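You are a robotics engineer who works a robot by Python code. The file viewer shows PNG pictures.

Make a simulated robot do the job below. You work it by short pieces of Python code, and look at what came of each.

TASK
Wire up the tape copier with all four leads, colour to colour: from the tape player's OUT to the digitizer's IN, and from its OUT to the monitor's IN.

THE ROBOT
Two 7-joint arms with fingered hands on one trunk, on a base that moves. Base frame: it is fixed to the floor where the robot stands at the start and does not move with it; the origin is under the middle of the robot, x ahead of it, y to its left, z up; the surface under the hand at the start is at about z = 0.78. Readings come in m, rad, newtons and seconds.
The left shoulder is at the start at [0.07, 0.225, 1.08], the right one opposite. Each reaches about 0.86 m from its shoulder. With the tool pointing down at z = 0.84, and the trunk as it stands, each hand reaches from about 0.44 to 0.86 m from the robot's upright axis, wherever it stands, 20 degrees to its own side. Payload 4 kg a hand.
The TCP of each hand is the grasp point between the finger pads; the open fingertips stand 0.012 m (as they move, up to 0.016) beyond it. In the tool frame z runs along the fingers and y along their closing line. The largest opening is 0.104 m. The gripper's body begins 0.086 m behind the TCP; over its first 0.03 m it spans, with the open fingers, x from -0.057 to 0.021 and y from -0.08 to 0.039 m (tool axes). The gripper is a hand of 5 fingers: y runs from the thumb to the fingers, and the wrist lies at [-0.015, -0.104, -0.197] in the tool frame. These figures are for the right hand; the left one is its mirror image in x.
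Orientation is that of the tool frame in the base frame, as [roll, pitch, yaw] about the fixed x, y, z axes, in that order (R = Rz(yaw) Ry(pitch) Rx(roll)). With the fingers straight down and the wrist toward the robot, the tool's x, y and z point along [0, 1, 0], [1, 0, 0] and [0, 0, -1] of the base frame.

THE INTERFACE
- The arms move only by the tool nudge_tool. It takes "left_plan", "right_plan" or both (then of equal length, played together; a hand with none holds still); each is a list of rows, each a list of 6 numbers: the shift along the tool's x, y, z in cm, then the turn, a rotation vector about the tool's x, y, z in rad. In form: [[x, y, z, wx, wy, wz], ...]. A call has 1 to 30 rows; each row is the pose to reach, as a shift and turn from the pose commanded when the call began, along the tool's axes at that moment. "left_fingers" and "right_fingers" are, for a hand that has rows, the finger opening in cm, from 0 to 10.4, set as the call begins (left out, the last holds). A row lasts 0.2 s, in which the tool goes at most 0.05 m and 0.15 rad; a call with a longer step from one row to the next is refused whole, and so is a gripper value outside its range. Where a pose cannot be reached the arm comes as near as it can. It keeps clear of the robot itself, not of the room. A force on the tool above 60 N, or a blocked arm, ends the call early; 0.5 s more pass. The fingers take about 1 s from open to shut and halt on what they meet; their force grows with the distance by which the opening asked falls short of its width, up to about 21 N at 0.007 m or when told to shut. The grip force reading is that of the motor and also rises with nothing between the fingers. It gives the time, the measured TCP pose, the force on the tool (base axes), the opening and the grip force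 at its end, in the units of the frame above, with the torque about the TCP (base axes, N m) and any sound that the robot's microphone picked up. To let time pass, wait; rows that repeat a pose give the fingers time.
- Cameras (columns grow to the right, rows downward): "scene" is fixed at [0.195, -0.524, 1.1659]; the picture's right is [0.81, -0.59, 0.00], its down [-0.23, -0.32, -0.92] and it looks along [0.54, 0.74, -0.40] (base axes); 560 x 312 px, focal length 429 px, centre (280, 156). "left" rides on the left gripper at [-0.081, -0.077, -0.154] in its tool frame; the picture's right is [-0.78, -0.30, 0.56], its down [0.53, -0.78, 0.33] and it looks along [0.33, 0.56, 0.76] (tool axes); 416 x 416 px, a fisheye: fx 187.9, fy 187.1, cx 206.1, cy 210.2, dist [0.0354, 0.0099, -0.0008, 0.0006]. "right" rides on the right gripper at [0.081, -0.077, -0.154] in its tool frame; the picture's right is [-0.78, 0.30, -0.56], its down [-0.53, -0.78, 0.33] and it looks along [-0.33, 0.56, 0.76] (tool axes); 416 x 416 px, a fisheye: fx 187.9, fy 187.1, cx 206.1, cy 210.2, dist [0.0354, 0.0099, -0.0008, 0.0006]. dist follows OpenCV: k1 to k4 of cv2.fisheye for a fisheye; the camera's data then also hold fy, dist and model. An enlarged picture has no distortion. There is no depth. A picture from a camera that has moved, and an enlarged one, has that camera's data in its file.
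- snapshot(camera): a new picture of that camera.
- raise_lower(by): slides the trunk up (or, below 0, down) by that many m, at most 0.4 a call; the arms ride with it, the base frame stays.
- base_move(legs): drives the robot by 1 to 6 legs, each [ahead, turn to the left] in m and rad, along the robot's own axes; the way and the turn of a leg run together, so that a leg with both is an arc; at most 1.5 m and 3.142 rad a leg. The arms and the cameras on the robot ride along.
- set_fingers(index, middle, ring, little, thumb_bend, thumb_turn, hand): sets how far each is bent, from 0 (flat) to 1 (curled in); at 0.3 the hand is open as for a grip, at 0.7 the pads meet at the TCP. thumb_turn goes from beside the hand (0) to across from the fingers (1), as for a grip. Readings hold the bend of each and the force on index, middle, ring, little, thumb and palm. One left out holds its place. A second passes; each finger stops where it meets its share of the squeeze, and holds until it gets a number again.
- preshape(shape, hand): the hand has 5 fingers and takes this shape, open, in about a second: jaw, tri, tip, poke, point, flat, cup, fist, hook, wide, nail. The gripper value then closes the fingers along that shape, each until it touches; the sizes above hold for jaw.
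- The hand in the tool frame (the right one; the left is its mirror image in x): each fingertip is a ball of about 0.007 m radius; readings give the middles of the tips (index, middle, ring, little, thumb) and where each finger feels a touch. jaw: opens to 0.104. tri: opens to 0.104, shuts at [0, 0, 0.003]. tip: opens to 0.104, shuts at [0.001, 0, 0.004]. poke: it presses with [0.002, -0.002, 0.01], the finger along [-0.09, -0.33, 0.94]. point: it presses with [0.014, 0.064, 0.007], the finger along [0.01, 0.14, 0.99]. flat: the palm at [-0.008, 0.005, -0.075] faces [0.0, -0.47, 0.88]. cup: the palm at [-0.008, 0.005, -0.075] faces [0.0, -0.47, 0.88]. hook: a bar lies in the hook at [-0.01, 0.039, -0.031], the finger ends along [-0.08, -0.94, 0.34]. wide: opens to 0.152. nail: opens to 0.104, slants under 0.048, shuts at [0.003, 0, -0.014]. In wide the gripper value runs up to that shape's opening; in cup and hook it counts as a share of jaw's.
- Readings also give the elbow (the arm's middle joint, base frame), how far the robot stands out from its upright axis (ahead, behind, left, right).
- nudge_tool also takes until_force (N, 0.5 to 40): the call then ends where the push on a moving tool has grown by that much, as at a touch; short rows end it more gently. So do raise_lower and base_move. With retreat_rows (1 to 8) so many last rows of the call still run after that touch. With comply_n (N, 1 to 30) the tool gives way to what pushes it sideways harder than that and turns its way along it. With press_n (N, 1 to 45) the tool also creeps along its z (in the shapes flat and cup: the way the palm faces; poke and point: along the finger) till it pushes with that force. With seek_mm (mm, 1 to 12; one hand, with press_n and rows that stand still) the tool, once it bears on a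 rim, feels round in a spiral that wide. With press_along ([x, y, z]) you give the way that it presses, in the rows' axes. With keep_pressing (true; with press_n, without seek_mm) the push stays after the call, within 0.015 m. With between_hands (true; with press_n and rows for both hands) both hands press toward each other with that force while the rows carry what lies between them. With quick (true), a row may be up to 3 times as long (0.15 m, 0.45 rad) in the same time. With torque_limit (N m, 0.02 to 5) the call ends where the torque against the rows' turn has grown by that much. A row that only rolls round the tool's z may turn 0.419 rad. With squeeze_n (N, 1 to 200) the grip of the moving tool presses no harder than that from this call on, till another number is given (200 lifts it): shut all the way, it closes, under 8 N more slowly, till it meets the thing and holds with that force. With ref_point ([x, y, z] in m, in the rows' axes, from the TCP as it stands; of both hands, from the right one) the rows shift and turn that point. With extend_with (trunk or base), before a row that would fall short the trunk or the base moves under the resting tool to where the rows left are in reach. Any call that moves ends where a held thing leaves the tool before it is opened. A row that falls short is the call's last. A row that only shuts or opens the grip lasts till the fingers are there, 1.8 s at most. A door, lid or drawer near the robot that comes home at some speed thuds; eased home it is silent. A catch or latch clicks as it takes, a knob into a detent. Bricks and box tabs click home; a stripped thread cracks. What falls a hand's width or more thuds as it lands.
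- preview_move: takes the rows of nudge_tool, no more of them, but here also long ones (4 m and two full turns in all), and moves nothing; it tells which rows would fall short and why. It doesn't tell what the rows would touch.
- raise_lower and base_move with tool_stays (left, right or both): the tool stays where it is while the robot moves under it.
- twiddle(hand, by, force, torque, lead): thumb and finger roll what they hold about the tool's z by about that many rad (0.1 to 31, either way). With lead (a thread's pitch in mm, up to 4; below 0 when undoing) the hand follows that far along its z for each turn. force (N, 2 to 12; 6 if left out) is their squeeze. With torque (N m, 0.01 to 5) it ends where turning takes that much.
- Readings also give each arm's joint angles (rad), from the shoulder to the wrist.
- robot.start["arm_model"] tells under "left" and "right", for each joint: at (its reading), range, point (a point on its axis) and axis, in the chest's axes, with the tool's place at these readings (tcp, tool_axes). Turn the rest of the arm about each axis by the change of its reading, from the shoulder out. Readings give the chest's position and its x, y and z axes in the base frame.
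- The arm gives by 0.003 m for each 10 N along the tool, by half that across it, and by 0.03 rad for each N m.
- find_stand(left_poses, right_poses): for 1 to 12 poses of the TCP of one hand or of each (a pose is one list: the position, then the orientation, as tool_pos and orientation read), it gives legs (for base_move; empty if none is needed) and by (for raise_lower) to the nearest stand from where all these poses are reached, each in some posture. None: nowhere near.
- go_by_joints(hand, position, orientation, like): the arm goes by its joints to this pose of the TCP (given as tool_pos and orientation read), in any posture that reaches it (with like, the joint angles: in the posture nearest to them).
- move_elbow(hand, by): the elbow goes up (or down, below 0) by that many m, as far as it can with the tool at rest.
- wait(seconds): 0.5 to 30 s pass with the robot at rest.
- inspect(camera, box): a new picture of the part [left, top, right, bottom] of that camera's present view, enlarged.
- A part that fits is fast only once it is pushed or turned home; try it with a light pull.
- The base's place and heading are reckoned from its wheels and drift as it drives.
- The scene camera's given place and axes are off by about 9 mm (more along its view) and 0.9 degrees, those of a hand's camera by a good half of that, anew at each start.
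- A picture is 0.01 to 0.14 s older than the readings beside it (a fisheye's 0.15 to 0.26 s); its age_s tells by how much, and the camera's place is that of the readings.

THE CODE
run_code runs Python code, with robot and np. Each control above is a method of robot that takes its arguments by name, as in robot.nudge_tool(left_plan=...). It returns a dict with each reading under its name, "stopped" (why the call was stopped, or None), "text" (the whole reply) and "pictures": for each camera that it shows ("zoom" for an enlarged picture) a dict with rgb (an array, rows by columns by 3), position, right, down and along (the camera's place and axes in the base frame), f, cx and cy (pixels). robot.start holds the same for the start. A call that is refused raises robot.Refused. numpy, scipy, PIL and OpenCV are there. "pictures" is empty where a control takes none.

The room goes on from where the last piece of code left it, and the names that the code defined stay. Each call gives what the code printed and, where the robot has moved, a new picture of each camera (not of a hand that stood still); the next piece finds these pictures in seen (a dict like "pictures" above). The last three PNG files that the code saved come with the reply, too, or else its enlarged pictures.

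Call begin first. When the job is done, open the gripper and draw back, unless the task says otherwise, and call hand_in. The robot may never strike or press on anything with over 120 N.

Request:
begin()

```text
The code runs in /workdir/runs/start0.
clock: 0.0
left_tool_pos: [0.4809, 0.3426, 1.1406]
left_orientation: [3.141, -0.003, 1.57]
left_contact_force: [0.2, 0.1, -0.7]
left_torque: [-0.03, -0.02, -0.03]
left_opening: 0.1036
left_finger_force: 0.0
left_shape: jaw
left_bend: [0.3, 0.3, 0.3, 0.3, 0.3, 0.97]
left_finger forces: [0.0, 0.0, 0.1, 0.0, 0.1, 0.0]
left_fingertips: [[-0.0054, 0.0576, 0.0029], [0.0103, 0.0589, 0.0037], [0.0283, 0.0609, -0.0002], [0.0429, 0.0564, -0.0195], [0.0002, -0.0589, 0.0024]]
left_joint angles: [1.529, 1.011, -0.583, 1.833, 1.307, -2.011, 0.588]
left_elbow: [0.2589, 0.4998, 1.0866]
right_tool_pos: [0.6027, -0.0874, 1.1444]
right_orientation: [-3.141, 0.001, 1.572]
right_contact_force: [-0.5, 0.6, -0.1]
right_torque: [-0.01, -0.02, 0.03]
right_opening: 0.1037
right_finger_force: 0.1
right_shape: jaw
right_bend: [0.3, 0.3, 0.3, 0.3, 0.3, 0.97]
right_finger forces: [0.0, 0.0, 0.1, 0.1, 0.0, 0.0]
right_fingertips: [[0.0055, 0.0578, 0.0031], [-0.0111, 0.0583, 0.0047], [-0.0284, 0.0597, 0.0001], [-0.0426, 0.0569, -0.0186], [-0.0001, -0.0591, 0.0016]]
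right_joint angles: [1.881, 0.393, -1.197, 1.393, -1.923, 1.742, -2.231]
right_elbow: [0.3661, -0.3348, 1.18]
trunk travel left (down, up): [-0.575, 0.365]
robot x, y, heading: [0.0019, -0.0028, -0.002]
stands out: [0.68, 0.27, 0.578, 0.412]
chest position: [0.0002, 0.001, 1.0795]
chest axes: [[1.0, 0.0, -0.0002], [0.0, 1.0, -0.0001], [0.0002, 0.0001, 1.0]]
at 0 s; pictures: scene, right, left
```

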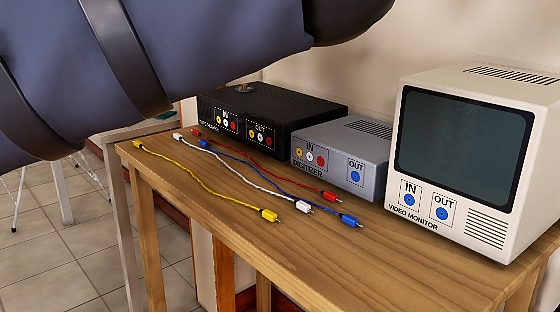

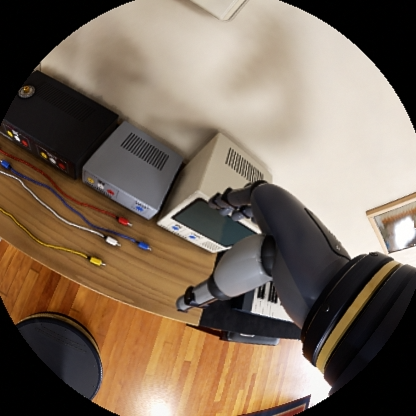

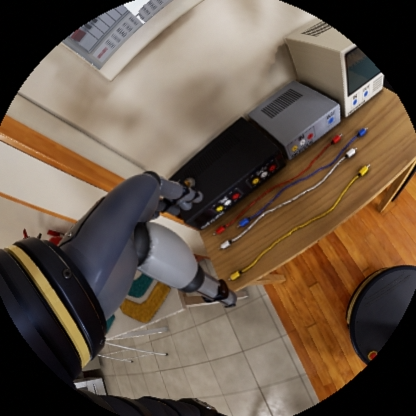

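```python
import json
print(robot.start.keys())
print(robot.start['arm_model'])
for k,v in robot.start['pictures'].items():
    print(k,{a:b for a,b in v.items() if a!='rgb'})
r=robot.inspect(camera='scene',box=[180,80,320,170])
r=robot.inspect(camera='scene',box=[270,110,410,230])
r=robot.inspect(camera='scene',box=[110,110,250,200])
```

```text
dict_keys(['stopped', 'text', 'clock', 'left_tool_pos', 'left_orientation', 'left_contact_force', 'left_torque', 'left_opening', 'left_finger_force', 'left_shape', 'left_bend', 'left_finger forces', 'left_fingertips', 'left_joint angles', 'left_elbow', 'right_tool_pos', 'right_orientation', 'right_contact_force', 'right_torque', 'right_opening', 'right_finger_force', 'right_shape', 'right_bend', 'right_finger forces', 'right_fingertips', 'right_joint angles', 'right_elbow', 'trunk travel left (down, up)', 'robot x, y, heading', 'stands out', 'chest position', 'chest axes', 'pictures', 'arm_model'])
{'left': {'at': [1.52961, 1.00967, -0.58311, 1.83277, 1.3076, -2.0101, 0.58835], 'range': [[-1.15192, 2.96706], [-0.40143, 2.56563], [-2.56563, 2.56563], [0.03491, 2.51327], [-2.86234, 2.86234], [-2.00713, 2.00713], [-3.00197, 3.00197]], 'point': [[0.0698, 0.1549, 0.0001], [0.0698, 0.2249, 0.0001], [0.1224, 0.3087, -0.002], [0.2553, 0.4984, 0.0092], [0.3024, 0.4634, 0.0917], [0.3752, 0.3575, 0.2588], [0.4083, 0.3575, 0.2149]], 'axis': [[0.0, -1.0, -0.0001], [0.0411, -0.0001, 0.9992], [-0.5317, -0.8467, 0.0218], [0.6836, -0.4441, -0.5792], [-0.3453, 0.5023, -0.7927], [-0.4431, -0.8319, -0.3342], [-0.6019, -0.0002, 0.7985]], 'slides': [False, False, False, False, False, False, False], 'tcp': [0.4796, 0.3426, 0.0615], 'tool_axes': [[-0.0002, 1.0, 0.0001], [1.0, 0.0002, 0.0002], [0.0002, 0.0001, -1.0]]}, 'right': {'at': [1.88077, 0.392,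 -1.19695, 1.39277, -1.923, 1.74184, -2.22983], 'range': [[-1.15192, 2.96706], [-0.40143, 2.56563], [-2.56563, 2.56563], [0.03491, 2.51327], [-2.86234, 2.86234], [-2.00713, 2.00713], [-3.00197, 3.00197]], 'point': [[0.0698, -0.1551, 0.0001], [0.0698, -0.2251, 0.0001], [0.1569, -0.2629, 0.028], [0.3648, -0.334, 0.1023], [0.4189, -0.2673, 0.1557], [0.4989, -0.1031, 0.2609], [0.532, -0.103, 0.217]], 'axis': [[0.0, -1.0, -0.0001], [0.3052, 0.0001, -0.9523], [0.8801, -0.382, 0.282], [-0.417, -0.3377, 0.8439], [0.3794, 0.779, 0.4992], [-0.6313, 0.6124, -0.4758], [0.602, 0.0001, -0.7985]], 'slides': [False, False, False, False, False, False, False], 'tcp': [0.6034, -0.088, 0.0637], 'tool_axes': [[0.0, 1.0, 0.0001], [1.0, 0.0, 0.0002], [0.0002, 0.0001, -1.0]]}}
scene {'position': array([ 0.195 , -0.524 ,  1.1659]), 'right': array([ 0.8071, -0.5905,  0.    ]), 'down': array([-0.2342, -0.3201, -0.918 ]), 'along': array([ 0.5421,  0.7409, -0.3966]), 'f': 428.6, 'cx': 280.0, 'cy': 156.0, 'age_s': 0.116}
right {'position': array([ 0.5265, -0.007 ,  1.2975]), 'right': array([ 0.2974, -0.7763,  0.5559]), 'down': array([-0.777 , -0.535 , -0.3315]), 'along': array([ 0.5548, -0.3334, -0.7622]), 'f': 187.9, 'cx': 206.1, 'cy': 210.2, 'fy': 187.1, 'dist': array([ 0.0354,  0.0099, -0.0008,  0.0006]), 'model': 'fisheye', 'age_s': 0.185}
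left {'position': array([0.403 , 0.2608, 1.2948]), 'right': array([-0.2969, -0.7764, -0.556 ]), 'down': array([-0.7769,  0.5349, -0.3321]), 'along': array([ 0.5552,  0.3334, -0.762 ]), 'f': 187.9, 'cx': 206.1, 'cy': 210.2, 'fy': 187.1, 'dist': array([ 0.0354,  0.0099, -0.0008,  0.0006]), 'model': 'fisheye', 'age_s': 0.174}
at 0 s; pictures: 002_zoom.png, 003_zoom.png, 004_zoom.png
```

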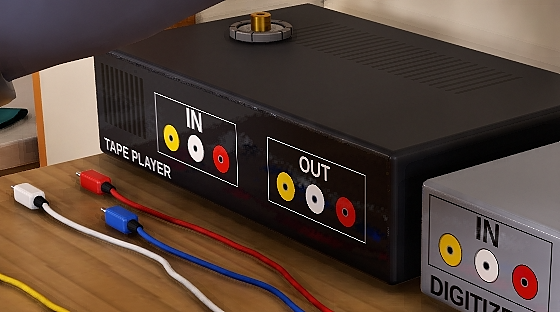

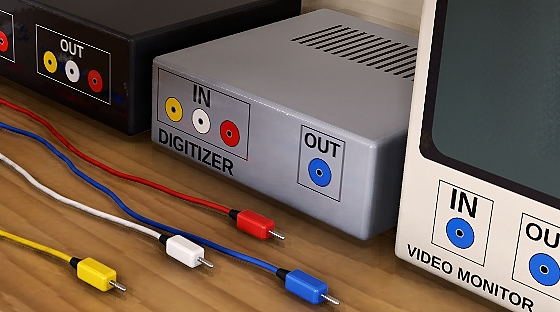

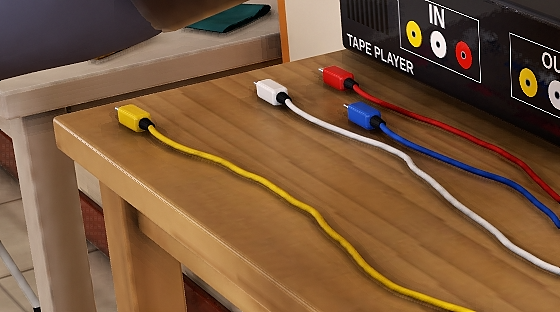

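```python
import cv2
from PIL import Image
from scipy.spatial.transform import Rotation as Rot
def ray(p,u,v):
    if p.get('model')=='fisheye':
        K=np.array([[p['f'],0,p['cx']],[0,p['fy'],p['cy']],[0,0,1.]])
        x,y=(u-p['cx'])/p['f'],(v-p['cy'])/p['fy']
        td=np.hypot(x,y);k=p['dist'];t=td
        for i in range(20):
            t=td/(1+k[0]*t**2+k[1]*t**4+k[2]*t**6+k[3]*t**8)
        s=np.sin(t)/max(td,1e-9)
        d=np.array([x*s,y*s,np.cos(t)])
    else:
        d=np.array([(u-p['cx'])/p['f'],(v-p['cy'])/p.get('fy',p['f']),1.])
    w=d[0]*np.array(p['right'])+d[1]*np.array(p['down'])+d[2]*np.array(p['along'])
    return np.array(p['position']),w/np.linalg.norm(w)
def proj(p,X):
    d=np.array(X)-p['position']
    x,y,z=d@p['right'],d@p['down'],d@p['along']
    if p.get('model')=='fisheye':
        r=np.hypot(x,y);t=np.arctan2(r,z);k=p['dist']
        td=t*(1+k[0]*t**2+k[1]*t**4+k[2]*t**6+k[3]*t**8)
        return np.array([p['cx']+p['f']*td*x/max(r,1e-12),p['cy']+p['fy']*td*y/max(r,1e-12)])
    return np.array([p['cx']+p['f']*x/z,p['cy']+p.get('fy',p['f'])*y/z])
def onplane(p,u,v,val,ax=2):
    o,d=ray(p,u,v); return o+d*(val-o[ax])/d[ax]
def tri(rays):
    A=np.zeros((3,3));b=np.zeros(3)
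    for o,d in rays:
        M=np.eye(3)-np.outer(d,d);A+=M;b+=M@o
    X=np.linalg.solve(A,b)
    return X,[round(float(np.linalg.norm(np.cross(X-o,d))),4) for o,d in rays]
Z={}
def zoom(cam,box,name=None):
    r=robot.inspect(camera=cam,box=[int(b) for b in box]);p=r['pictures']['zoom']
    if name: Z[name]=p
    return p
p=zoom('left',[195,140,305,250],'l0a');print({a:b for a,b in p.items() if a!='rgb'},p['rgb'].shape)
p=zoom('left',[270,80,390,200],'l0b')
p=zoom('right',[70,160,210,300],'r0a')
```

```text
{'position': array([0.403 , 0.2608, 1.2948]), 'right': array([-0.2969, -0.7764, -0.556 ]), 'down': array([-0.7769,  0.5349, -0.3321]), 'along': array([ 0.5552,  0.3334, -0.762 ]), 'f': 626.0, 'cx': 38.8, 'cy': 268.3, 'age_s': 0.174} (416, 416, 3)
at 0 s; pictures: 005_zoom.png, 006_zoom.png, 007_zoom.png
```

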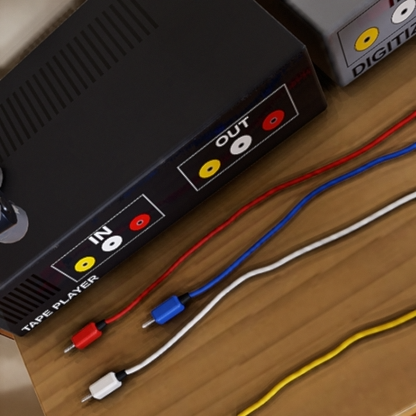

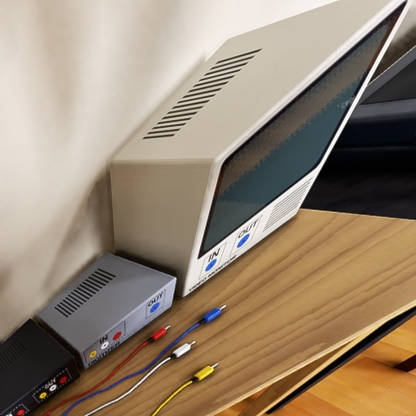

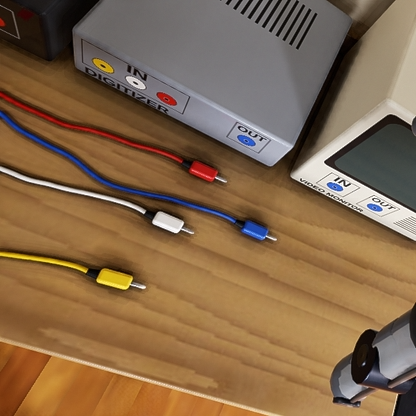

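```python
S=robot.start['pictures']
sA=zoom('scene',[180,80,320,170]);sB=zoom('scene',[270,110,410,230]);sC=zoom('scene',[110,110,250,200])
l0a,l0b,r0a=Z['l0a'],Z['l0b'],Z['r0a']
def T(name,*obs):
    X,e=tri([ray(p,u,v) for p,u,v in obs]);print(name,X.round(4),e);return X
T('tape out Y',(sA,285.5,186),(l0a,209.5,168))
T('tape out W',(sA,315,199),(l0a,241,144.5))
T('tape out R',(sA,345,212),(l0a,273,120))
T('tape in Y',(sA,171,138),(l0a,85,264))
T('dig Y',(sB,173.5,109),(l0a,366,40),(r0a,102,66))
T('dig W',(sB,201,121),(r0a,135,83))
T('dig R',(sB,230,133),(r0a,167,100))
T('dig out',(sB,320,173),(r0a,246,140),(l0b,155,307))
T('mon in',(sB,460,233),(r0a,337,187),(l0b,211,266))
T('red R plug',(sB,255,225),(r0a,204,172),(l0b,160,333))
T('white R plug',(sB,185,250),(r0a,168,222),(l0b,182,350))
T('blue R plug',(sB,305,287),(r0a,255,231),(l0b,212,315))
T('yellow R plug',(sB,96,274),(r0a,115,279),(l0b,204,373))
T('red L',(sA,95,182),(l0a,87,336))
T('white L',(sA,29,195),(l0a,105,385))
T('blue L',(sA,121,219),(l0a,168,310))
print(onplane(sC,133,118,0.786))
for nm,uv in dict(c=(53,120)).items(): print(onplane(sC,*uv,0.78))
for uv in [(0,320),(230,400)]: print(onplane(r0a,*uv,0.78))
```

```text
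tape out Y [0.7172 0.2843 0.8184] [0.0147, 0.0147]
tape out W [0.7196 0.2522 0.8182] [0.0144, 0.0144]
tape out R [0.7219 0.2205 0.8184] [0.0143, 0.0143]
tape in Y [0.7067 0.425  0.8166] [0.0155, 0.0155]
dig Y [0.7378 0.1292 0.8184] [0.0144, 0.0123, 0.0025]
dig W [0.7387 0.101  0.8101] [0.0078, 0.0078]
dig R [0.7398 0.0669 0.8118] [0.0079, 0.0079]
dig out [ 0.7483 -0.0265  0.8192] [0.0143, 0.0026, 0.0118]
mon in [ 0.7558 -0.1448  0.8193] [0.0133, 0.0051, 0.0088]
red R plug [ 0.7046 -0.0091  0.7826] [0.0149, 0.0028, 0.0123]
white R plug [ 0.6397 -0.0074  0.7812] [0.0135, 0.0025, 0.0112]
blue R plug [ 0.6733 -0.0909  0.7815] [0.0137, 0.0029, 0.011]
yellow R plug [0.5719 0.0029 0.7799] [0.0133, 0.0024, 0.0111]
red L [0.662  0.4665 0.7774] [0.0155, 0.0155]
white L [0.6094 0.469  0.7766] [0.0153, 0.0153]
blue L [0.6412 0.3834 0.7781] [0.0149, 0.0149]
[0.48221868 0.44485284 0.786     ]
[0.44040252 0.48940543 0.78      ]
[0.51237665 0.05741977 0.78      ]
[ 0.515881   -0.15299492  0.78      ]
at 0 s; pictures: 008_zoom.png, 009_zoom.png, 010_zoom.png
```

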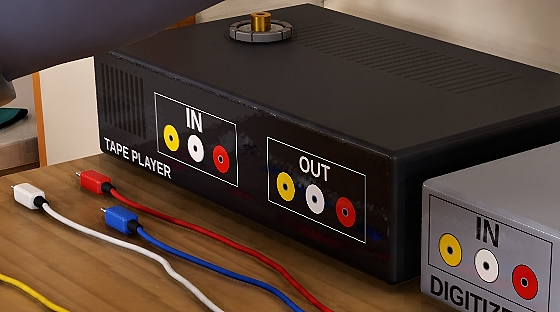

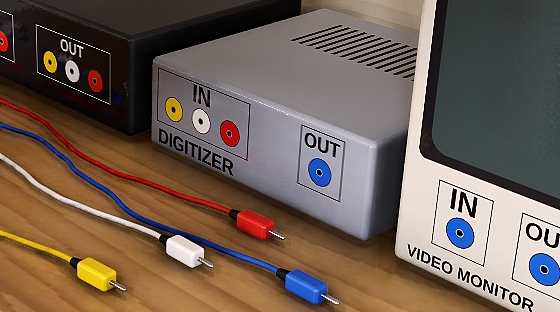

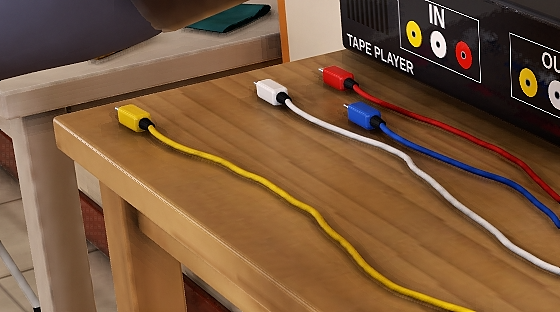

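```python
from scipy.optimize import least_squares
from scipy.spatial.transform import Slerp
np.set_printoptions(precision=4,suppress=True,linewidth=160)
AM=robot.start['arm_model']
def fk(h,q,chest=np.array([0,0,1.08]),pts=False):
    m=AM[h];R=np.eye(3);t=np.zeros(3);P=[]
    for i in range(7):
        a=np.array(m['axis'][i]);a=a/np.linalg.norm(a);p=np.array(m['point'][i])
        P.append(R@p+t+chest)
        Ri=Rot.from_rotvec(a*(q[i]-m['at'][i])).as_matrix()
        t=R@(p-Ri@p)+t;R=R@Ri
    pos=R@np.array(m['tcp'])+t+chest;RR=R@np.array(m['tool_axes']).T
    return (pos,RR,np.array(P)) if pts else (pos,RR)
def ik(h,pos,R,q0,chest=np.array([0,0,1.08]),w=0.003):
    rg=np.array(AM[h]['range']);mid=rg.mean(1);half=(rg[:,1]-rg[:,0])/2
    def f(q):
        p,RR=fk(h,q,chest)
        return np.r_[(p-pos)*10,Rot.from_matrix(RR@R.T).as_rotvec(),w*((q-mid)/half)**3*3]
    s=least_squares(f,np.clip(q0,rg[:,0]+1e-3,rg[:,1]-1e-3),bounds=(rg[:,0],rg[:,1]))
    return s.x,np.linalg.norm(s.fun[:6])
def Rdown(yaw_deg):  # tool x along this azimuth, z down
    return Rot.from_euler('xyz',[np.pi,0,np.radians(yaw_deg)]).as_matrix()
def rv(axis,deg): 
    a=np.array(axis,float);return Rot.from_rotvec(a/np.linalg.norm(a)*np.radians(deg)).as_matrix()
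def eul(R): return Rot.from_matrix(R).as_euler('xyz')
q0={h:np.array(robot.start[h+'_joint angles']) for h in ('left','right')}
def test(h,pos,R,nm):
    q,e=ik(h,np.array(pos),R,q0[h]);P=fk(h,q,pts=True)[2]
    print(h,nm,'err %.3f'%e,q.round(2),'elbow',P[3].round(2),'wrist',P[5].round(2))
test('right',[0.66,0.467,0.79],Rdown(95),'pick redL')
test('right',[0.70,0.28,0.82],Rdown(5),'tapeY')
test('right',[0.72,0.1,0.82],Rdown(5),'digW')
test('right',[0.73,-0.145,0.82],Rdown(5),'mon')
test('right',[0.67,-0.09,0.79],Rdown(-85),'pick blueR')
test('right',[0.57,0.0,0.79],Rdown(-85),'pick yellowR')
test('left',[0.70,0.0,0.79],Rdown(95),'pick redR')
test('left',[0.72,0.1,0.82],Rdown(185),'digW')
test('left',[0.70,0.28,0.82],Rdown(185),'tapeY')
test('left',[0.66,0.467,0.79],Rdown(275),'pick redL')
```

```text
right pick redL err 1.494 [ 1.19 -0.4  -1.57  0.71 -2.86  0.38 -1.49] elbow [ 0.34 -0.08  0.97] wrist [0.49 0.19 0.91]
right tapeY err 1.058 [ 1.4  -0.4  -1.57  0.6  -2.18  1.07 -0.66] elbow [ 0.36 -0.08  1.03] wrist [0.54 0.17 1.  ]
right digW err 0.516 [ 1.46 -0.4  -1.57  0.35 -2.19  1.42 -0.92] elbow [ 0.36 -0.08  1.05] wrist [0.6  0.12 1.02]
right mon err 0.097 [ 1.48 -0.22 -1.76  0.13 -2.04  1.55 -1.29] elbow [ 0.39 -0.14  1.05] wrist [ 0.68 -0.05  1.02]
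right pick blueR err 0.356 [ 1.44 -0.16 -1.26  0.13 -1.82  1.8   0.19] elbow [ 0.39 -0.15  1.05] wrist [ 0.69 -0.08  1.01]
right pick yellowR err 0.075 [ 1.43 -0.33 -1.58  0.13 -1.38  1.97  0.4 ] elbow [ 0.37 -0.1   1.04] wrist [0.66 0.02 0.99]
left pick redR err 0.000 [ 1.32  0.1  -1.42  1.03  0.72 -1.22  1.11] elbow [0.39 0.24 1.  ] wrist [0.59 0.01 0.99]
left digW err 0.187 [ 1.45 -0.28 -1.15  0.13  0.52 -1.63  2.03] elbow [0.38 0.11 1.05] wrist [0.67 0.01 1.02]
left tapeY err 0.000 [ 1.49  0.17 -1.65  0.51  1.03 -1.73  1.99] elbow [0.4  0.26 1.05] wrist [0.69 0.17 1.02]
left pick redL err 0.480 [ 1.48  0.52 -1.68  0.44  1.57 -1.68 -3.  ] elbow [0.36 0.37 1.05] wrist [0.67 0.42 1.01]
at 0 s; pictures: none, as the robot has not moved
```

```python
LAST=robot.start
def meas(h,r=None):
    r=r or LAST
    return np.array(r[h+'_tool_pos']),Rot.from_euler('xyz',r[h+'_orientation']).as_matrix()
CMD={h:meas(h) for h in ('left','right')}
def upd(r):
    global LAST
    LAST=r;return r
def sync(h=None):
    for k in ([h] if h else ['left','right']): CMD[k]=meas(k)
def status(r=None,hs=('left','right')):
    r=r or LAST
    if r.get('stopped'): print('STOPPED:',r['stopped'])
    for h in hs:
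        p,R=meas(h,r)
        print(h,'pos',p,'d_cmd mm',((p-CMD[h][0])*1000).round(1),'ang',np.degrees(Rot.from_matrix(R@CMD[h][1].T).as_rotvec()).round(1),'F',r[h+'_contact_force'],'open',r[h+'_opening'],'q',np.round(r[h+'_joint angles'],2))
def path(h,wps,ds,da):
    p0,R0=CMD[h];out=[]
    for p1,R1 in wps:
        p1=np.array(p1,float) if p1 is not None else p0
        R1=R1 if R1 is not None else R0
        w=Rot.from_matrix(R0.T@R1).as_rotvec()
        n=max(1,int(np.ceil(np.linalg.norm(p1-p0)/ds-1e-6)),int(np.ceil(np.linalg.norm(w)/da-1e-6)))
        for i in range(1,n+1):
            out.append((p0+(p1-p0)*i/n,R0@Rot.from_rotvec(w*i/n).as_matrix()))
        p0,R0=p1,R1
    return out
def torows(h,poses):
    p0,R0=CMD[h]
    return [list(map(float,np.r_[R0.T@(p-p0)*100,Rot.from_matrix(R0.T@R).as_rotvec()])) for p,R in poses]
def go(left=None,right=None,ds=0.03,da=0.1,hold=0,quiet=False,**kw):
    P={h:path(h,w if isinstance(w,list) else [w],ds,da) for h,w in (('left',left),('right',right)) if w is not None}
    n=max(len(v) for v in P.values())+hold
    for h in P: P[h]=P[h]+[P[h][-1]]*(n-len(P[h]))
    for s in range(0,n,30):
        args={h+'_plan':torows(h,P[h][s:s+30]) for h in P}
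        r=upd(robot.nudge_tool(**args,**kw))
        for h in P: CMD[h]=P[h][s:s+30][-1]
        if r['stopped']:
            if not quiet: status(r,list(P))
            for h in P: sync(h)
            return r
    if not quiet: status(r,list(P))
    return r
def preview(h,wps):
    poses=path(h,wps if isinstance(wps,list) else [wps],0.1,0.3)
    r=robot.preview_move(**{h+'_plan':torows(h,poses)});print(r['text'])
preview('right',([0.50,-0.10,1.02],Rdown(90)))
preview('left',([0.48,0.36,1.02],Rdown(90)))
r=go(left=([0.48,0.36,1.02],Rdown(90)),right=([0.50,-0.10,1.02],Rdown(90)))
print(r['text'])
CAMOFF={'right':np.array([0.081,-0.077,-0.154]),'left':np.array([-0.081,-0.077,-0.154])}
for h in ('left','right'):
    p,R=meas(h);pc=r['pictures'][h];print(h,R.T@(pc['position']-p),R.T@pc['right'],R.T@pc['down'],R.T@pc['along'])
    p,R=meas(h,robot.start);pc=S[h];print(h,R.T@(pc['position']-p),R.T@pc['right'],R.T@pc['down'],R.T@pc['along'])
```

```text
every row is in reach
right fingertips at the last pose, as now bent (base frame): [[0.559, -0.094, 1.016], [0.56, -0.111, 1.015], [0.56, -0.128, 1.019], [0.558, -0.143, 1.038], [0.442, -0.1, 1.017]]
every row is in reach
left fingertips at the last pose, as now bent (base frame): [[0.537, 0.354, 1.018], [0.538, 0.371, 1.017], [0.539, 0.388, 1.021], [0.536, 0.403, 1.039], [0.42, 0.36, 1.019]]
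left pos [0.4789 0.3595 1.0201] d_cmd mm [-1.1 -0.5  0.1] ang [ 0.2 -0.  -0. ] F [0.3, 0.4, 0.5] open 0.1036 q [ 1.24  1.32 -0.71  2.06  1.34 -1.57  0.64]
right pos [ 0.499  -0.0982  1.0192] d_cmd mm [-1.   1.8 -0.8] ang [-0.1  0.   0.1] F [-0.3, -0.1, 0.5] open 0.1037 q [ 1.68  0.63 -1.23  2.04 -1.96  1.76 -1.84]
clock: 1.8
left_tool_pos: [0.4789, 0.3595, 1.0201]
left_orientation: [3.141, -0.003, 1.57]
left_contact_force: [0.3, 0.4, 0.5]
left_torque: [0.03, -0.03, -0.03]
left_opening: 0.1036
left_finger_force: 0.1
left_shape: jaw
left_bend: [0.3, 0.3, 0.3, 0.3, 0.3, 0.97]
left_finger forces: [0.0, 0.0, 0.0, 0.0, 0.0, 0.1]
left_fingertips: [[-0.0054, 0.0576, 0.0029], [0.0103, 0.0589, 0.0037], [0.0283, 0.0609, -0.0002], [0.0429, 0.0564, -0.0195], [0.0002, -0.0589, 0.0024]]
left_joint angles: [1.236, 1.325, -0.712, 2.056, 1.34, -1.571, 0.635]
left_elbow: [0.1618, 0.5415, 1.061]
right_tool_pos: [0.499, -0.0982, 1.0192]
right_orientation: [-3.141, 0.001, 1.572]
right_contact_force: [-0.3, -0.1, 0.5]
right_torque: [0.02, 0.01, -0.01]
right_opening: 0.1037
right_finger_force: 0.1
right_shape: jaw
right_bend: [0.3, 0.3, 0.3, 0.3, 0.3, 0.97]
right_finger forces: [0.1, 0.0, 0.1, 0.0, 0.0, 0.0]
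right_fingertips: [[0.0055, 0.0578, 0.0031], [-0.0111, 0.0583, 0.0047], [-0.0284, 0.0597, 0.0001], [-0.0426, 0.0569, -0.0186], [-0.0001, -0.0591, 0.0016]]
right_joint angles: [1.679, 0.628, -1.23, 2.042, -1.957, 1.763, -1.838]
right_elbow: [0.3469, -0.4036, 1.1166]
left joints allow a turn about the tool's z of: [2.967, -2.618]
right joints allow a turn about the tool's z of: [5.411, -0.873]
trunk travel left (down, up): [-0.575, 0.365]
robot x, y, heading: [0.0019, -0.0028, -0.002]
stands out: [0.574, 0.27, 0.617, 0.475]
chest position: [0.0003, 0.0012, 1.0793]
chest axes: [[1.0, 0.0, -0.0003], [0.0, 1.0, -0.0003], [0.0003, 0.0003, 1.0]]
Traceback (most recent call last):
  File "code5", line 55, in <module>
    p,R=meas(h);pc=r['pictures'][h];print(h,R.T@(pc['position']-p),R.T@pc['right'],R.T@pc['down'],R.T@pc['along'])
                   ~~~~~~~~~~~~~^^^
KeyError: 'left'
at 2 s; pictures: scene, right, left
```

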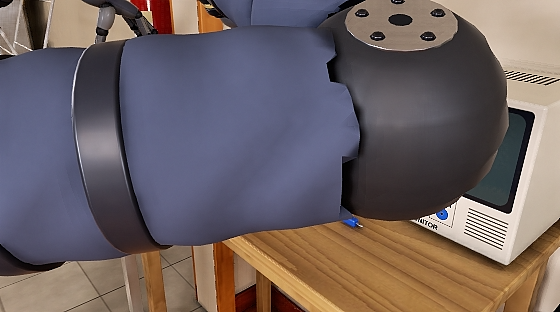

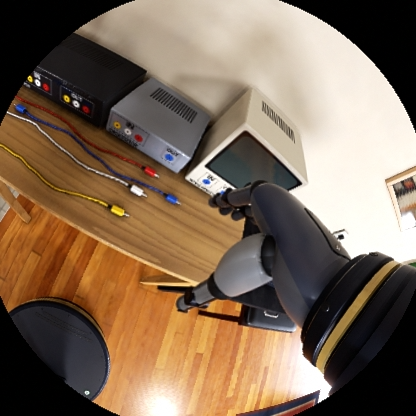

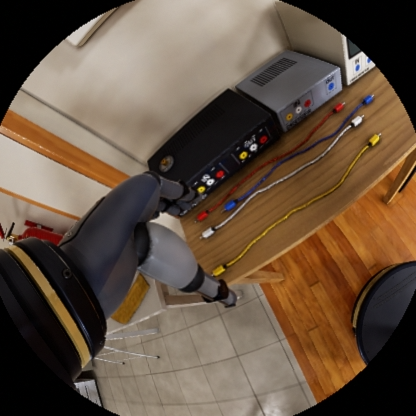

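```python
print(r['pictures'].keys(), seen.keys())
for h in ('left','right'):
    pc=seen[h]
    p,R=meas(h);print(h,R.T@(pc['position']-p),R.T@pc['right'],R.T@pc['down'],R.T@pc['along'])
    p,R=CMD[h];print(' cmd',R.T@(pc['position']-p))
    p,R=meas(h,robot.start);pc=S[h];print(h,R.T@(pc['position']-p),R.T@pc['right'],R.T@pc['down'],R.T@pc['along'])
import time
t=time.time()
r2=robot.snapshot(camera='left');print(r2['text'],time.time()-t); print(r2['pictures']['left']['position'],seen['left']['position'])
t=time.time()
p=zoom('left',[190,130,270,210]);print({a:b for a,b in p.items() if a!='rgb'},time.time()-t)
p=zoom('right',[100,110,180,190])
p=zoom('right',[100,160,180,240])
```

```text
dict_keys([]) dict_keys(['scene', 'right', 'left'])
left [-0.0815 -0.077  -0.1532] [-0.7789 -0.2951  0.5535] [ 0.5321 -0.7781  0.3339] [0.3322 0.5546 0.7629]
 cmd [-0.0824 -0.0783 -0.153 ]
left [-0.0814 -0.0777 -0.1545] [-0.7783 -0.2966  0.5535] [ 0.5333 -0.7775  0.3332] [0.3316 0.5545 0.7633]
right [ 0.0801 -0.0771 -0.1549] [-0.7772  0.2942 -0.5561] [-0.5326 -0.7781  0.3328] [-0.3348  0.5548  0.7616]
 cmd [ 0.082  -0.0781 -0.1541]
right [ 0.0803 -0.0762 -0.1531] [-0.7772  0.2961 -0.5553] [-0.5337 -0.7774  0.3325] [-0.3333  0.5549  0.7622]
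taken 1.3079566955566406
[0.4017 0.2776 1.173 ] [0.4017 0.2776 1.173 ]
{'position': array([0.4017, 0.2776, 1.173 ]), 'right': array([-0.2954, -0.777 , -0.556 ]), 'down': array([-0.7775,  0.5337, -0.3328]), 'along': array([ 0.5553,  0.334 , -0.7616]), 'f': 886.4, 'cx': 82.6, 'cy': 417.0, 'age_s': 0.182} 0.9829716682434082
at 2 s; pictures: 016_zoom.png, 017_zoom.png, 018_zoom.png
```

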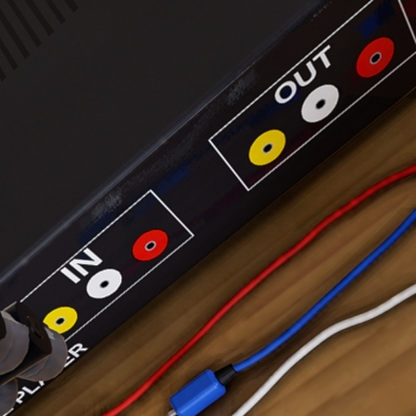

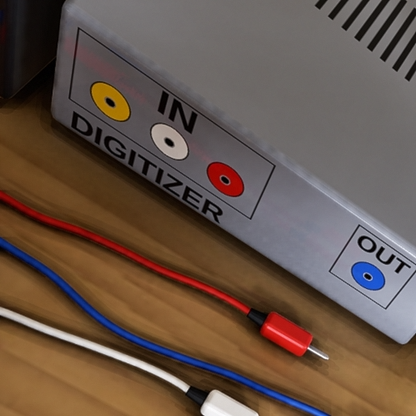

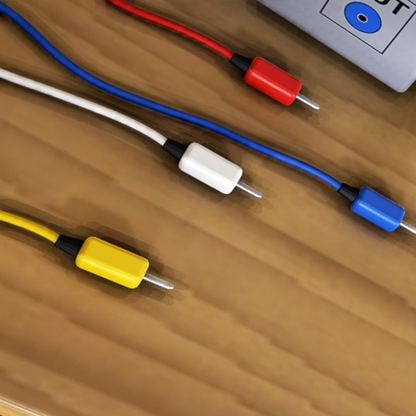

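```python
SOCK={'tiY':[0.707,0.425,0.818],'tiW':[0.709,0.393,0.818],'tiR':[0.711,0.361,0.818],
'toY':[0.717,0.284,0.818],'toW':[0.7196,0.252,0.818],'toR':[0.722,0.2205,0.818],
'diY':[0.738,0.129,0.818],'diW':[0.739,0.098,0.818],'diR':[0.74,0.067,0.818],'doB':[0.748,-0.0265,0.819],'miB':[0.756,-0.145,0.819],'moB':[0.757,-0.195,0.819]}
SOCK={k:np.array(v) for k,v in SOCK.items()}
def projN(p,X):
    d=X-p['position'];x,y,z=d@p['right'],d@p['down'],d@p['along']
    if p.get('model')=='fisheye':
        r=np.hypot(x,y)+1e-12;t=np.arctan2(r,z);k=p['dist']
        td=t*(1+k[0]*t**2+k[1]*t**4+k[2]*t**6+k[3]*t**8)
        return np.stack([p['cx']+p['f']*td*x/r,p['cy']+p['fy']*td*y/r],-1)
    return np.stack([p['cx']+p['f']*x/z,p['cy']+p['f']*y/z],-1)
def rect(p,C,eu,ev,w,h,s):
    # picture of plane through C; s px per m; pixel centres at integer+0.5 in p
    W,H=int(w*s),int(h*s)
    u,v=np.meshgrid((np.arange(W)-W/2+.5)/s,(np.arange(H)-H/2+.5)/s)
    X=np.array(C)+u[...,None]*np.array(eu)+v[...,None]*np.array(ev)
    uv=(projN(p,X)-0.5).astype(np.float32)
    return cv2.remap(np.ascontiguousarray(p['rgb']),uv[...,0],uv[...,1],cv2.INTER_CUBIC),X
def cmask(im,c):
    hsv=cv2.cvtColor(im,cv2.COLOR_RGB2HSV).astype(int);H,Sx,V=hsv[...,0],hsv[...,1],hsv[...,2]
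    if c=='Y': return (H>=20)&(H<=35)&(Sx>150)&(V>100)
    if c=='R': return ((H<6)|(H>170))&(Sx>150)&(V>70)
    if c=='B': return (H>100)&(H<122)&(Sx>130)&(V>70)
    if c=='W': return (Sx<50)&(V>165)
def finddisc(p,C,c,R=0.04):
    s=5000
    im,X=rect(p,C,[0.05,-0.9987,0],[0,0,-1],2*R,2*R,s)
    m=cmask(im,c).astype(np.uint8);m=cv2.morphologyEx(m,cv2.MORPH_OPEN,np.ones((3,3),np.uint8))
    cs,_=cv2.findContours(m,cv2.RETR_EXTERNAL,cv2.CHAIN_APPROX_NONE);best=None
    for cn in cs:
        if len(cn)<100: continue
        (x,y),(a,b),an=cv2.fitEllipse(cn);A=cv2.contourArea(cn)
        if not(0.016<min(a,b)/s and max(a,b)/s<0.028 and abs(A/(np.pi*a*b/4)-1)<0.02 and max(a,b)/min(a,b)<1.2): continue
        d=np.hypot(x-R*s,y-R*s)
        if best is None or d<best[0]: best=(d,x,y,a/s,b/s)
    if best is None: return None
    _,x,y,a,b=best
    P=X[0,0]+(X[0,1]-X[0,0])*x+(X[1,0]-X[0,0])*y
    uv=projN(p,P)
    Hh,Ww=p['rgb'].shape[:2]
    if not(12<uv[0]<Ww-12 and 12<uv[1]<Hh-12): return None
    return uv,a,b
def zoomat(cam,X,half,snap=None):
    pc=snap or robot.snapshot(camera=cam)['pictures'][cam]
    u,v=proj(pc,X);Hh,Ww=pc['rgb'].shape[:2]
    hx,hy=(half,half) if cam!='scene' else (half,half*312/560)
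    u=np.clip(u,hx,Ww-hx);v=np.clip(v,hy,Hh-hy)
    return zoom(cam,[round(u-hx),round(v-hy),round(u+hx),round(v+hy)])
OBS=[];VIEWS=[]
GROUPS=[['tiY','tiW','tiR'],['toY','toW','toR'],['diY','diW','diR'],['doB'],['miB','moB']]
def collect(h):
    pc=robot.snapshot(camera=h)['pictures'][h];vi=len(VIEWS);VIEWS.append(dict(h=h,pc=pc,meas=meas(h) if h!='scene' else None,cmd=CMD.get(h),z=[]));got=[]
    for g in GROUPS:
        C=np.mean([SOCK[k] for k in g],0);d=C-pc['position'];dist=np.linalg.norm(d)
        if d@pc['along']/dist<0.5 or d[0]/dist<0.3: continue
        half=np.clip(pc['f']*0.075/dist,25 if h!='scene' else 47,70)
        try: p=zoomat(h,C,half,pc)
        except robot.Refused as e: print(e);continue
        VIEWS[-1]['z'].append(p)
        for k in g:
            f=finddisc(p,SOCK[k],k[-1])
            if f is not None: OBS.append((vi,k,p,f[0]));got.append((k,round(f[1]*1000,1),round(f[2]*1000,1)))
    print(h,vi,got)
collect('left');collect('right')
```

```text
left 0 [('tiY', 17.2, 20.3), ('tiW', 18.9, 19.5), ('tiR', 19.6, 20.2), ('toY', 19.3, 19.8), ('toW', 18.6, 19.2), ('toR', 19.3, 19.8), ('diY', 18.9, 18.9), ('diW', 18.3, 18.9), ('diR', 19.5, 19.9), ('doB', 19.9, 20.3)]
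right 1 [('toY', 19.9, 20.9), ('toW', 19.4, 20.0), ('toR', 20.0, 21.0), ('diY', 19.5, 19.9), ('diR', 19.8, 20.7), ('doB', 20.5, 20.8), ('miB', 20.0, 20.4)]
at 2 s; pictures: 026_zoom.png, 027_zoom.png, 028_zoom.png
```

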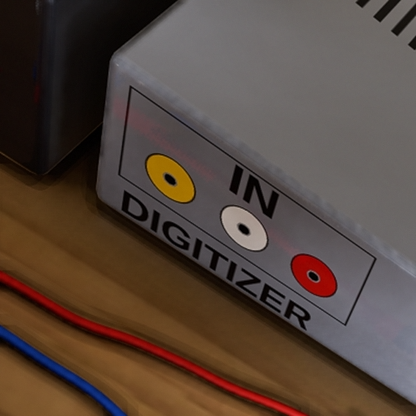

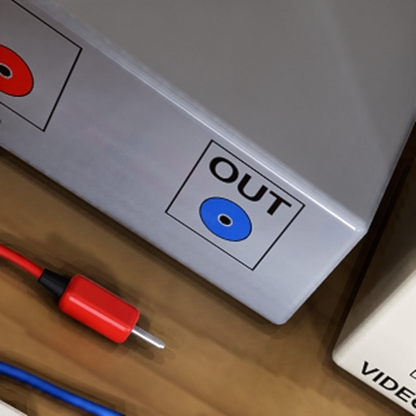

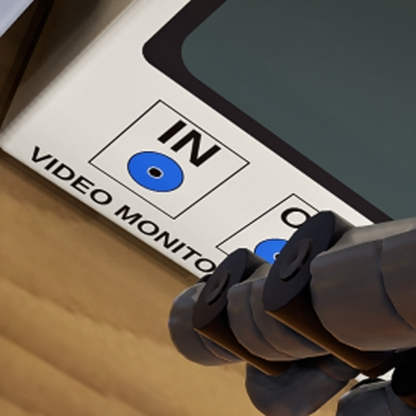

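```python
M=np.diag([1,-1,1.])
def mirR(R): return M@R@np.diag([-1,1,1.])
poses=[([0.52,-0.12,0.94],Rdown(60)),
([0.56,-0.16,0.96],rv([0,1,0],-25)@Rdown(35)),
([0.58,-0.10,0.98],rv([0,1,0],-35)@Rdown(90)),
([0.54,-0.06,0.96],rv([1,0,0],25)@Rdown(90)),
([0.54,-0.08,0.95],rv([0,1,0],-15)@Rdown(115)),
([0.56,-0.16,0.95],rv([1,0,0],-20)@rv([0,1,0],-15)@Rdown(75))]
for p,R in poses:
    pl=np.array(p)*[1,-1,1]+[0,0.24,0]
    r=go(left=(pl,mirR(R)),right=(p,R),hold=2)
    if r['stopped']: break
    collect('left');collect('right')
```

```text
left pos [0.5179 0.3583 0.9395] d_cmd mm [-2.1 -1.7 -0.5] ang [-0.2  0.1  0.1] F [0.1, 0.3, -1.1] open 0.1036 q [ 1.15  1.16 -0.89  2.05  0.92 -1.71  1.2 ]
right pos [ 0.5222 -0.1193  0.9395] d_cmd mm [ 2.2  0.7 -0.5] ang [-0.2 -0.3 -0.1] F [0.4, -0.4, 0.3] open 0.1037 q [ 1.76  0.56 -1.62  1.98 -2.01  1.78 -1.26]
left 2 [('tiY', 19.0, 19.7), ('tiW', 18.5, 19.2), ('tiR', 19.2, 19.8), ('toY', 19.0, 19.5), ('toW', 18.2, 18.8), ('toR', 19.0, 19.4), ('diY', 17.9, 18.6), ('diW', 17.4, 18.2), ('diR', 19.4, 19.8)]
right 3 [('diY', 19.7, 19.9), ('diW', 18.9, 19.1), ('diR', 20.4, 20.7), ('doB', 20.5, 20.9), ('miB', 20.0, 20.5), ('moB', 19.7, 20.2)]
left pos [0.5602 0.3985 0.9595] d_cmd mm [ 0.2 -1.5 -0.5] ang [0.1 0.1 0.1] F [-0.1, 0.3, 0.5] open 0.1036 q [ 1.04  1.2  -0.86  2.09  0.56 -1.65  1.73]
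right pos [ 0.5608 -0.1618  0.9585] d_cmd mm [ 0.8 -1.8 -1.5] ang [ 0.1 -0.  -0.1] F [0.5, -0.2, 0.7] open 0.1035 q [ 1.94  0.54 -1.9   2.04 -2.17  1.8  -0.63]
left 4 [('tiY', 19.2, 20.1), ('tiW', 18.6, 19.5), ('tiR', 19.2, 20.1), ('toY', 18.9, 19.6), ('toW', 17.8, 18.7), ('toR', 18.8, 19.6)]
right 5 [('doB', 20.6, 20.9), ('miB', 20.2, 20.5), ('moB', 19.9, 20.3)]
left pos [0.5802 0.3391 0.9821] d_cmd mm [ 0.2 -0.9  2.1] ang [-0.2  0.   0.2] F [0.5, 0.5, -0.6] open 0.1036 q [ 0.97  1.39 -0.91  2.16  0.49 -0.85  1.11]
right pos [ 0.5813 -0.1001  0.98  ] d_cmd mm [ 1.3 -0.1  0. ] ang [ 0.1  0.1 -0.3] F [-0.6, 0.5, 0.1] open 0.1035 q [ 2.07  0.58 -2.12  2.18 -2.68  1.33 -1.19]
left 6 [('tiY', 19.6, 20.1), ('tiW', 19.1, 19.6), ('tiR', 19.7, 20.3), ('toY', 19.4, 19.7), ('toW', 18.7, 19.1), ('toR', 19.4, 19.8), ('diY', 19.2, 19.8), ('diW', 18.8, 19.2), ('diR', 19.8, 20.1), ('doB', 20.1, 20.4)]
right 7 [('toY', 19.7, 20.4), ('toW', 19.1, 19.5), ('toR', 19.8, 20.3), ('diY', 19.5, 19.9), ('diW', 19.2, 19.4), ('diR', 20.1, 20.5), ('doB', 20.4, 20.7), ('miB', 20.0, 20.3), ('moB', 19.8, 20.2)]
left pos [0.5393 0.2991 0.9623] d_cmd mm [-0.7 -0.9  2.3] ang [-0.4 -0.   0.2] F [-0.2, -0.6, 0.3] open 0.1036 q [ 1.15  1.29 -0.91  1.89  1.51 -1.09  0.72]
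right pos [ 0.5421 -0.0591  0.9588] d_cmd mm [ 2.1  0.9 -1.2] ang [ 0.1 -0.1 -0.2] F [0.1, -0.1, -0.3] open 0.1035 q [ 2.06  0.72 -2.    2.02 -1.92  0.81 -1.48]
left 8 [('toW', 18.2, 18.9), ('toR', 19.0, 19.6), ('diY', 18.1, 19.1), ('diW', 18.1, 18.8), ('diR', 19.5, 19.7), ('doB', 19.5, 20.1), ('miB', 18.4, 19.6), ('moB', 18.1, 19.4)]
right 9 [('tiY', 19.9, 21.4), ('tiW', 19.3, 20.4), ('tiR', 20.2, 21.9), ('toY', 19.7, 20.6), ('toW', 19.1, 19.9), ('toR', 19.8, 20.7), ('diY', 19.6, 19.8), ('diW', 19.1, 19.3), ('diR', 20.1, 20.5), ('doB', 20.5, 20.7)]
left pos [0.5382 0.3207 0.9497] d_cmd mm [-1.8  0.7 -0.3] ang [-0.2 -0.1  0. ] F [0.7, -0.6, 0.3] open 0.1036 q [ 1.1   1.37 -0.92  2.05  1.28 -0.94  0.25]
right pos [ 0.5417 -0.0822  0.9483] d_cmd mm [ 1.7 -2.2 -1.7] ang [ 0.  -0.2  0.1] F [0.3, -0.8, -0.4] open 0.1035 q [ 2.15  0.66 -2.12  2.12 -2.23  0.86 -1.8 ]
left 10 [('tiW', 17.4, 19.9), ('tiR', 19.7, 20.1), ('toY', 19.4, 19.7), ('toW', 18.7, 19.2), ('toR', 19.4, 19.8), ('diY', 19.4, 19.7), ('diW', 18.8, 19.3), ('diR', 19.8, 20.2), ('doB', 20.2, 20.5), ('miB', 19.3, 20.0), ('moB', 19.1, 19.9)]
right 11 [('tiY', 20.1, 21.2), ('tiW', 19.6, 20.4), ('tiR', 20.4, 21.5), ('toY', 19.8, 20.5), ('toW', 19.3, 19.9), ('toR', 19.9, 20.5), ('diY', 19.7, 19.9), ('diW', 19.3, 19.4), ('diR', 20.0, 20.6), ('doB', 20.4, 20.7), ('miB', 20.0, 20.3)]
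left pos [0.5579 0.4    0.95  ] d_cmd mm [-2.1  0.   0. ] ang [-0.5 -0.  -0.1] F [-0.4, -0.5, 0.6] open 0.1036 q [ 1.09  1.26 -0.95  2.1   0.59 -1.39  0.89]
right pos [ 0.5618 -0.1618  0.9496] d_cmd mm [ 1.8 -1.8 -0.4] ang [ 0.  -0.1  0. ] F [-0.2, 0.9, 1.3] open 0.1035 q [ 2.15  0.47 -2.18  2.06 -2.2   1.48 -1.37]
left 12 [('tiY', 19.3, 19.9), ('tiW', 18.9, 19.3), ('tiR', 19.4, 19.9), ('toY', 19.2, 19.5), ('toW', 18.4, 18.7), ('toR', 19.1, 19.5)]
right 13 [('diY', 19.9, 20.2), ('diW', 19.0, 19.2), ('diR', 20.4, 20.6), ('doB', 20.6, 20.9), ('miB', 20.1, 20.5), ('moB', 19.9, 20.3)]
at 15 s; pictures: scene, right, left, 087_zoom.png, 088_zoom.png, 089_zoom.png
```

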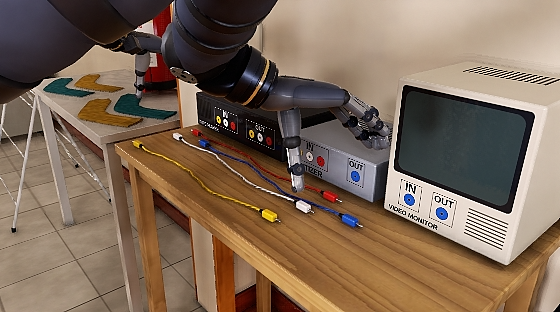

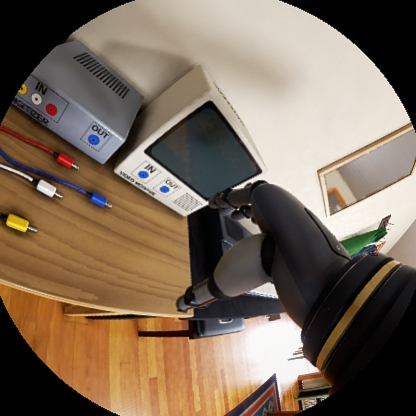

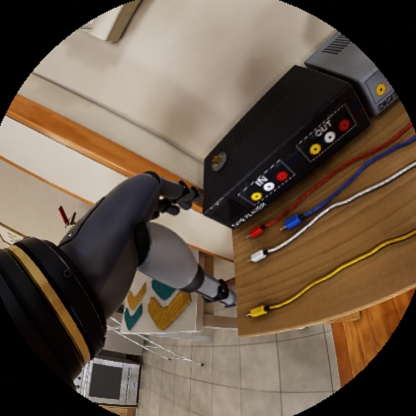

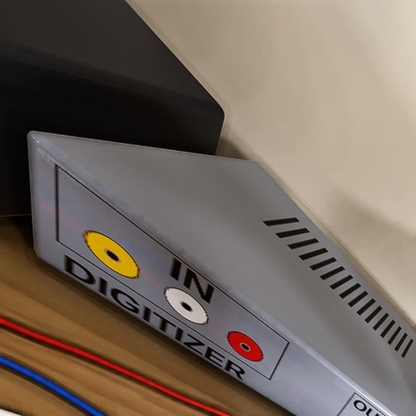

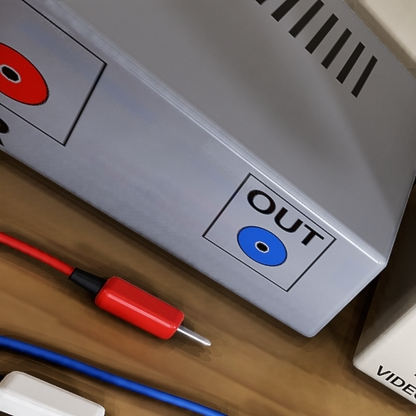

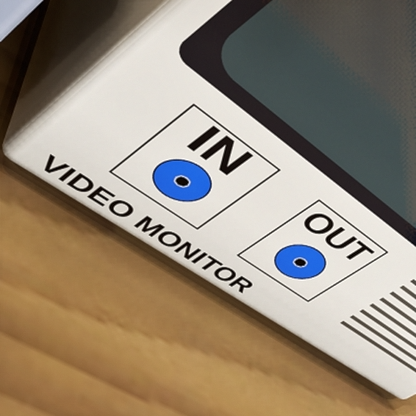

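```python
def camR(p): 
    R=np.array([p['right'],p['down'],p['along']]).T
    U,_,Vt=np.linalg.svd(R);return U@Vt
def corr(p,c):
    R=camR(p);q=dict(p);q['position']=np.array(p['position'])+R@c[:3]
    R2=R@Rot.from_rotvec(c[3:]).as_matrix();q['right'],q['down'],q['along']=R2.T
    return q
keys=list(SOCK)
def res(x,ret=False):
    C={'left':x[:6],'right':x[6:12]};P=x[12:].reshape(-1,3);out=[]
    for vi,k,p,uv in OBS:
        q=corr(p,C[VIEWS[vi]['h']]);X=P[keys.index(k)]
        out.append((projN(q,X)-uv)/p['f']*np.linalg.norm(X-q['position'])*1000)
    out=np.array(out)
    if ret: return out
    return np.r_[out.ravel()/0.2,x[:3]/0.006,x[3:6]/0.01,x[6:9]/0.006,x[9:12]/0.01]
x0=np.r_[np.zeros(12),np.array([SOCK[k] for k in keys]).ravel()]
s=least_squares(res,x0,loss='soft_l1',x_scale=0.01)
e=res(s.x,True);print('rms mm',np.sqrt((e**2).mean()),np.abs(e).max())
cov=np.linalg.inv(s.jac.T@s.jac);sd=np.sqrt(np.diag(cov))
print(s.x[:12],sd[:12])
for i,k in enumerate(keys): print(k,s.x[12+3*i:15+3*i],sd[12+3*i:15+3*i])
for vi in range(len(VIEWS)):
    ee=np.array([e[i] for i,o in enumerate(OBS) if o[0]==vi]);print(vi,ee.mean(0).round(2),ee.std(0).round(2))
```

```text
rms mm 0.7143249838648272 3.0671179850551753
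[-0.003   0.0041  0.0024 -0.001   0.0129  0.0032  0.0011 -0.0029 -0.0019 -0.0033 -0.0019  0.0056] [0.0003 0.0003 0.0003 0.0007 0.0007 0.0006 0.0004 0.0004 0.0003 0.0006 0.0008 0.0005]
tiY [0.7106 0.4195 0.8267] [0.0003 0.0003 0.0003]
tiW [0.7132 0.3882 0.8263] [0.0002 0.0002 0.0003]
tiR [0.7159 0.357  0.8258] [0.0002 0.0002 0.0002]
toY [0.7216 0.2822 0.8248] [0.0002 0.0001 0.0002]
toW [0.7241 0.2506 0.8245] [0.0002 0.0001 0.0002]
toR [0.7266 0.2189 0.8242] [0.0002 0.0001 0.0002]
diY [0.7408 0.1279 0.8235] [0.0002 0.0001 0.0002]
diW [0.7427 0.0959 0.8236] [0.0002 0.0001 0.0002]
diR [0.7447 0.0639 0.8236] [0.0002 0.0001 0.0002]
doB [ 0.7493 -0.0269  0.8241] [0.0002 0.0001 0.0003]
miB [ 0.7555 -0.144   0.8249] [0.0004 0.0002 0.0004]
moB [ 0.7582 -0.2029  0.8256] [0.0005 0.0004 0.0005]
0 [ 0.14 -0.32] [0.35 0.74]
1 [-0.16 -0.14] [0.15 0.22]
2 [-0.21  0.49] [0.34 0.4 ]
3 [2.4  0.49] [0.52 0.54]
4 [-0.08 -0.01] [0.1  0.06]
5 [-0.24 -0.05] [0.16 0.19]
6 [-0.17 -0.38] [0.74 0.28]
7 [ 0.7  -0.08] [0.76 0.37]
8 [-0.11 -0.27] [0.59 0.09]
9 [0.27 0.2 ] [0.25 0.18]
10 [-0.49  0.32] [0.55 0.18]
11 [-0.88 -0.13] [0.57 0.25]
12 [0.86 0.22] [0.2  0.23]
13 [-1.21 -0.04] [0.52 0.04]
at 15 s; pictures: none, as the robot has not moved
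```

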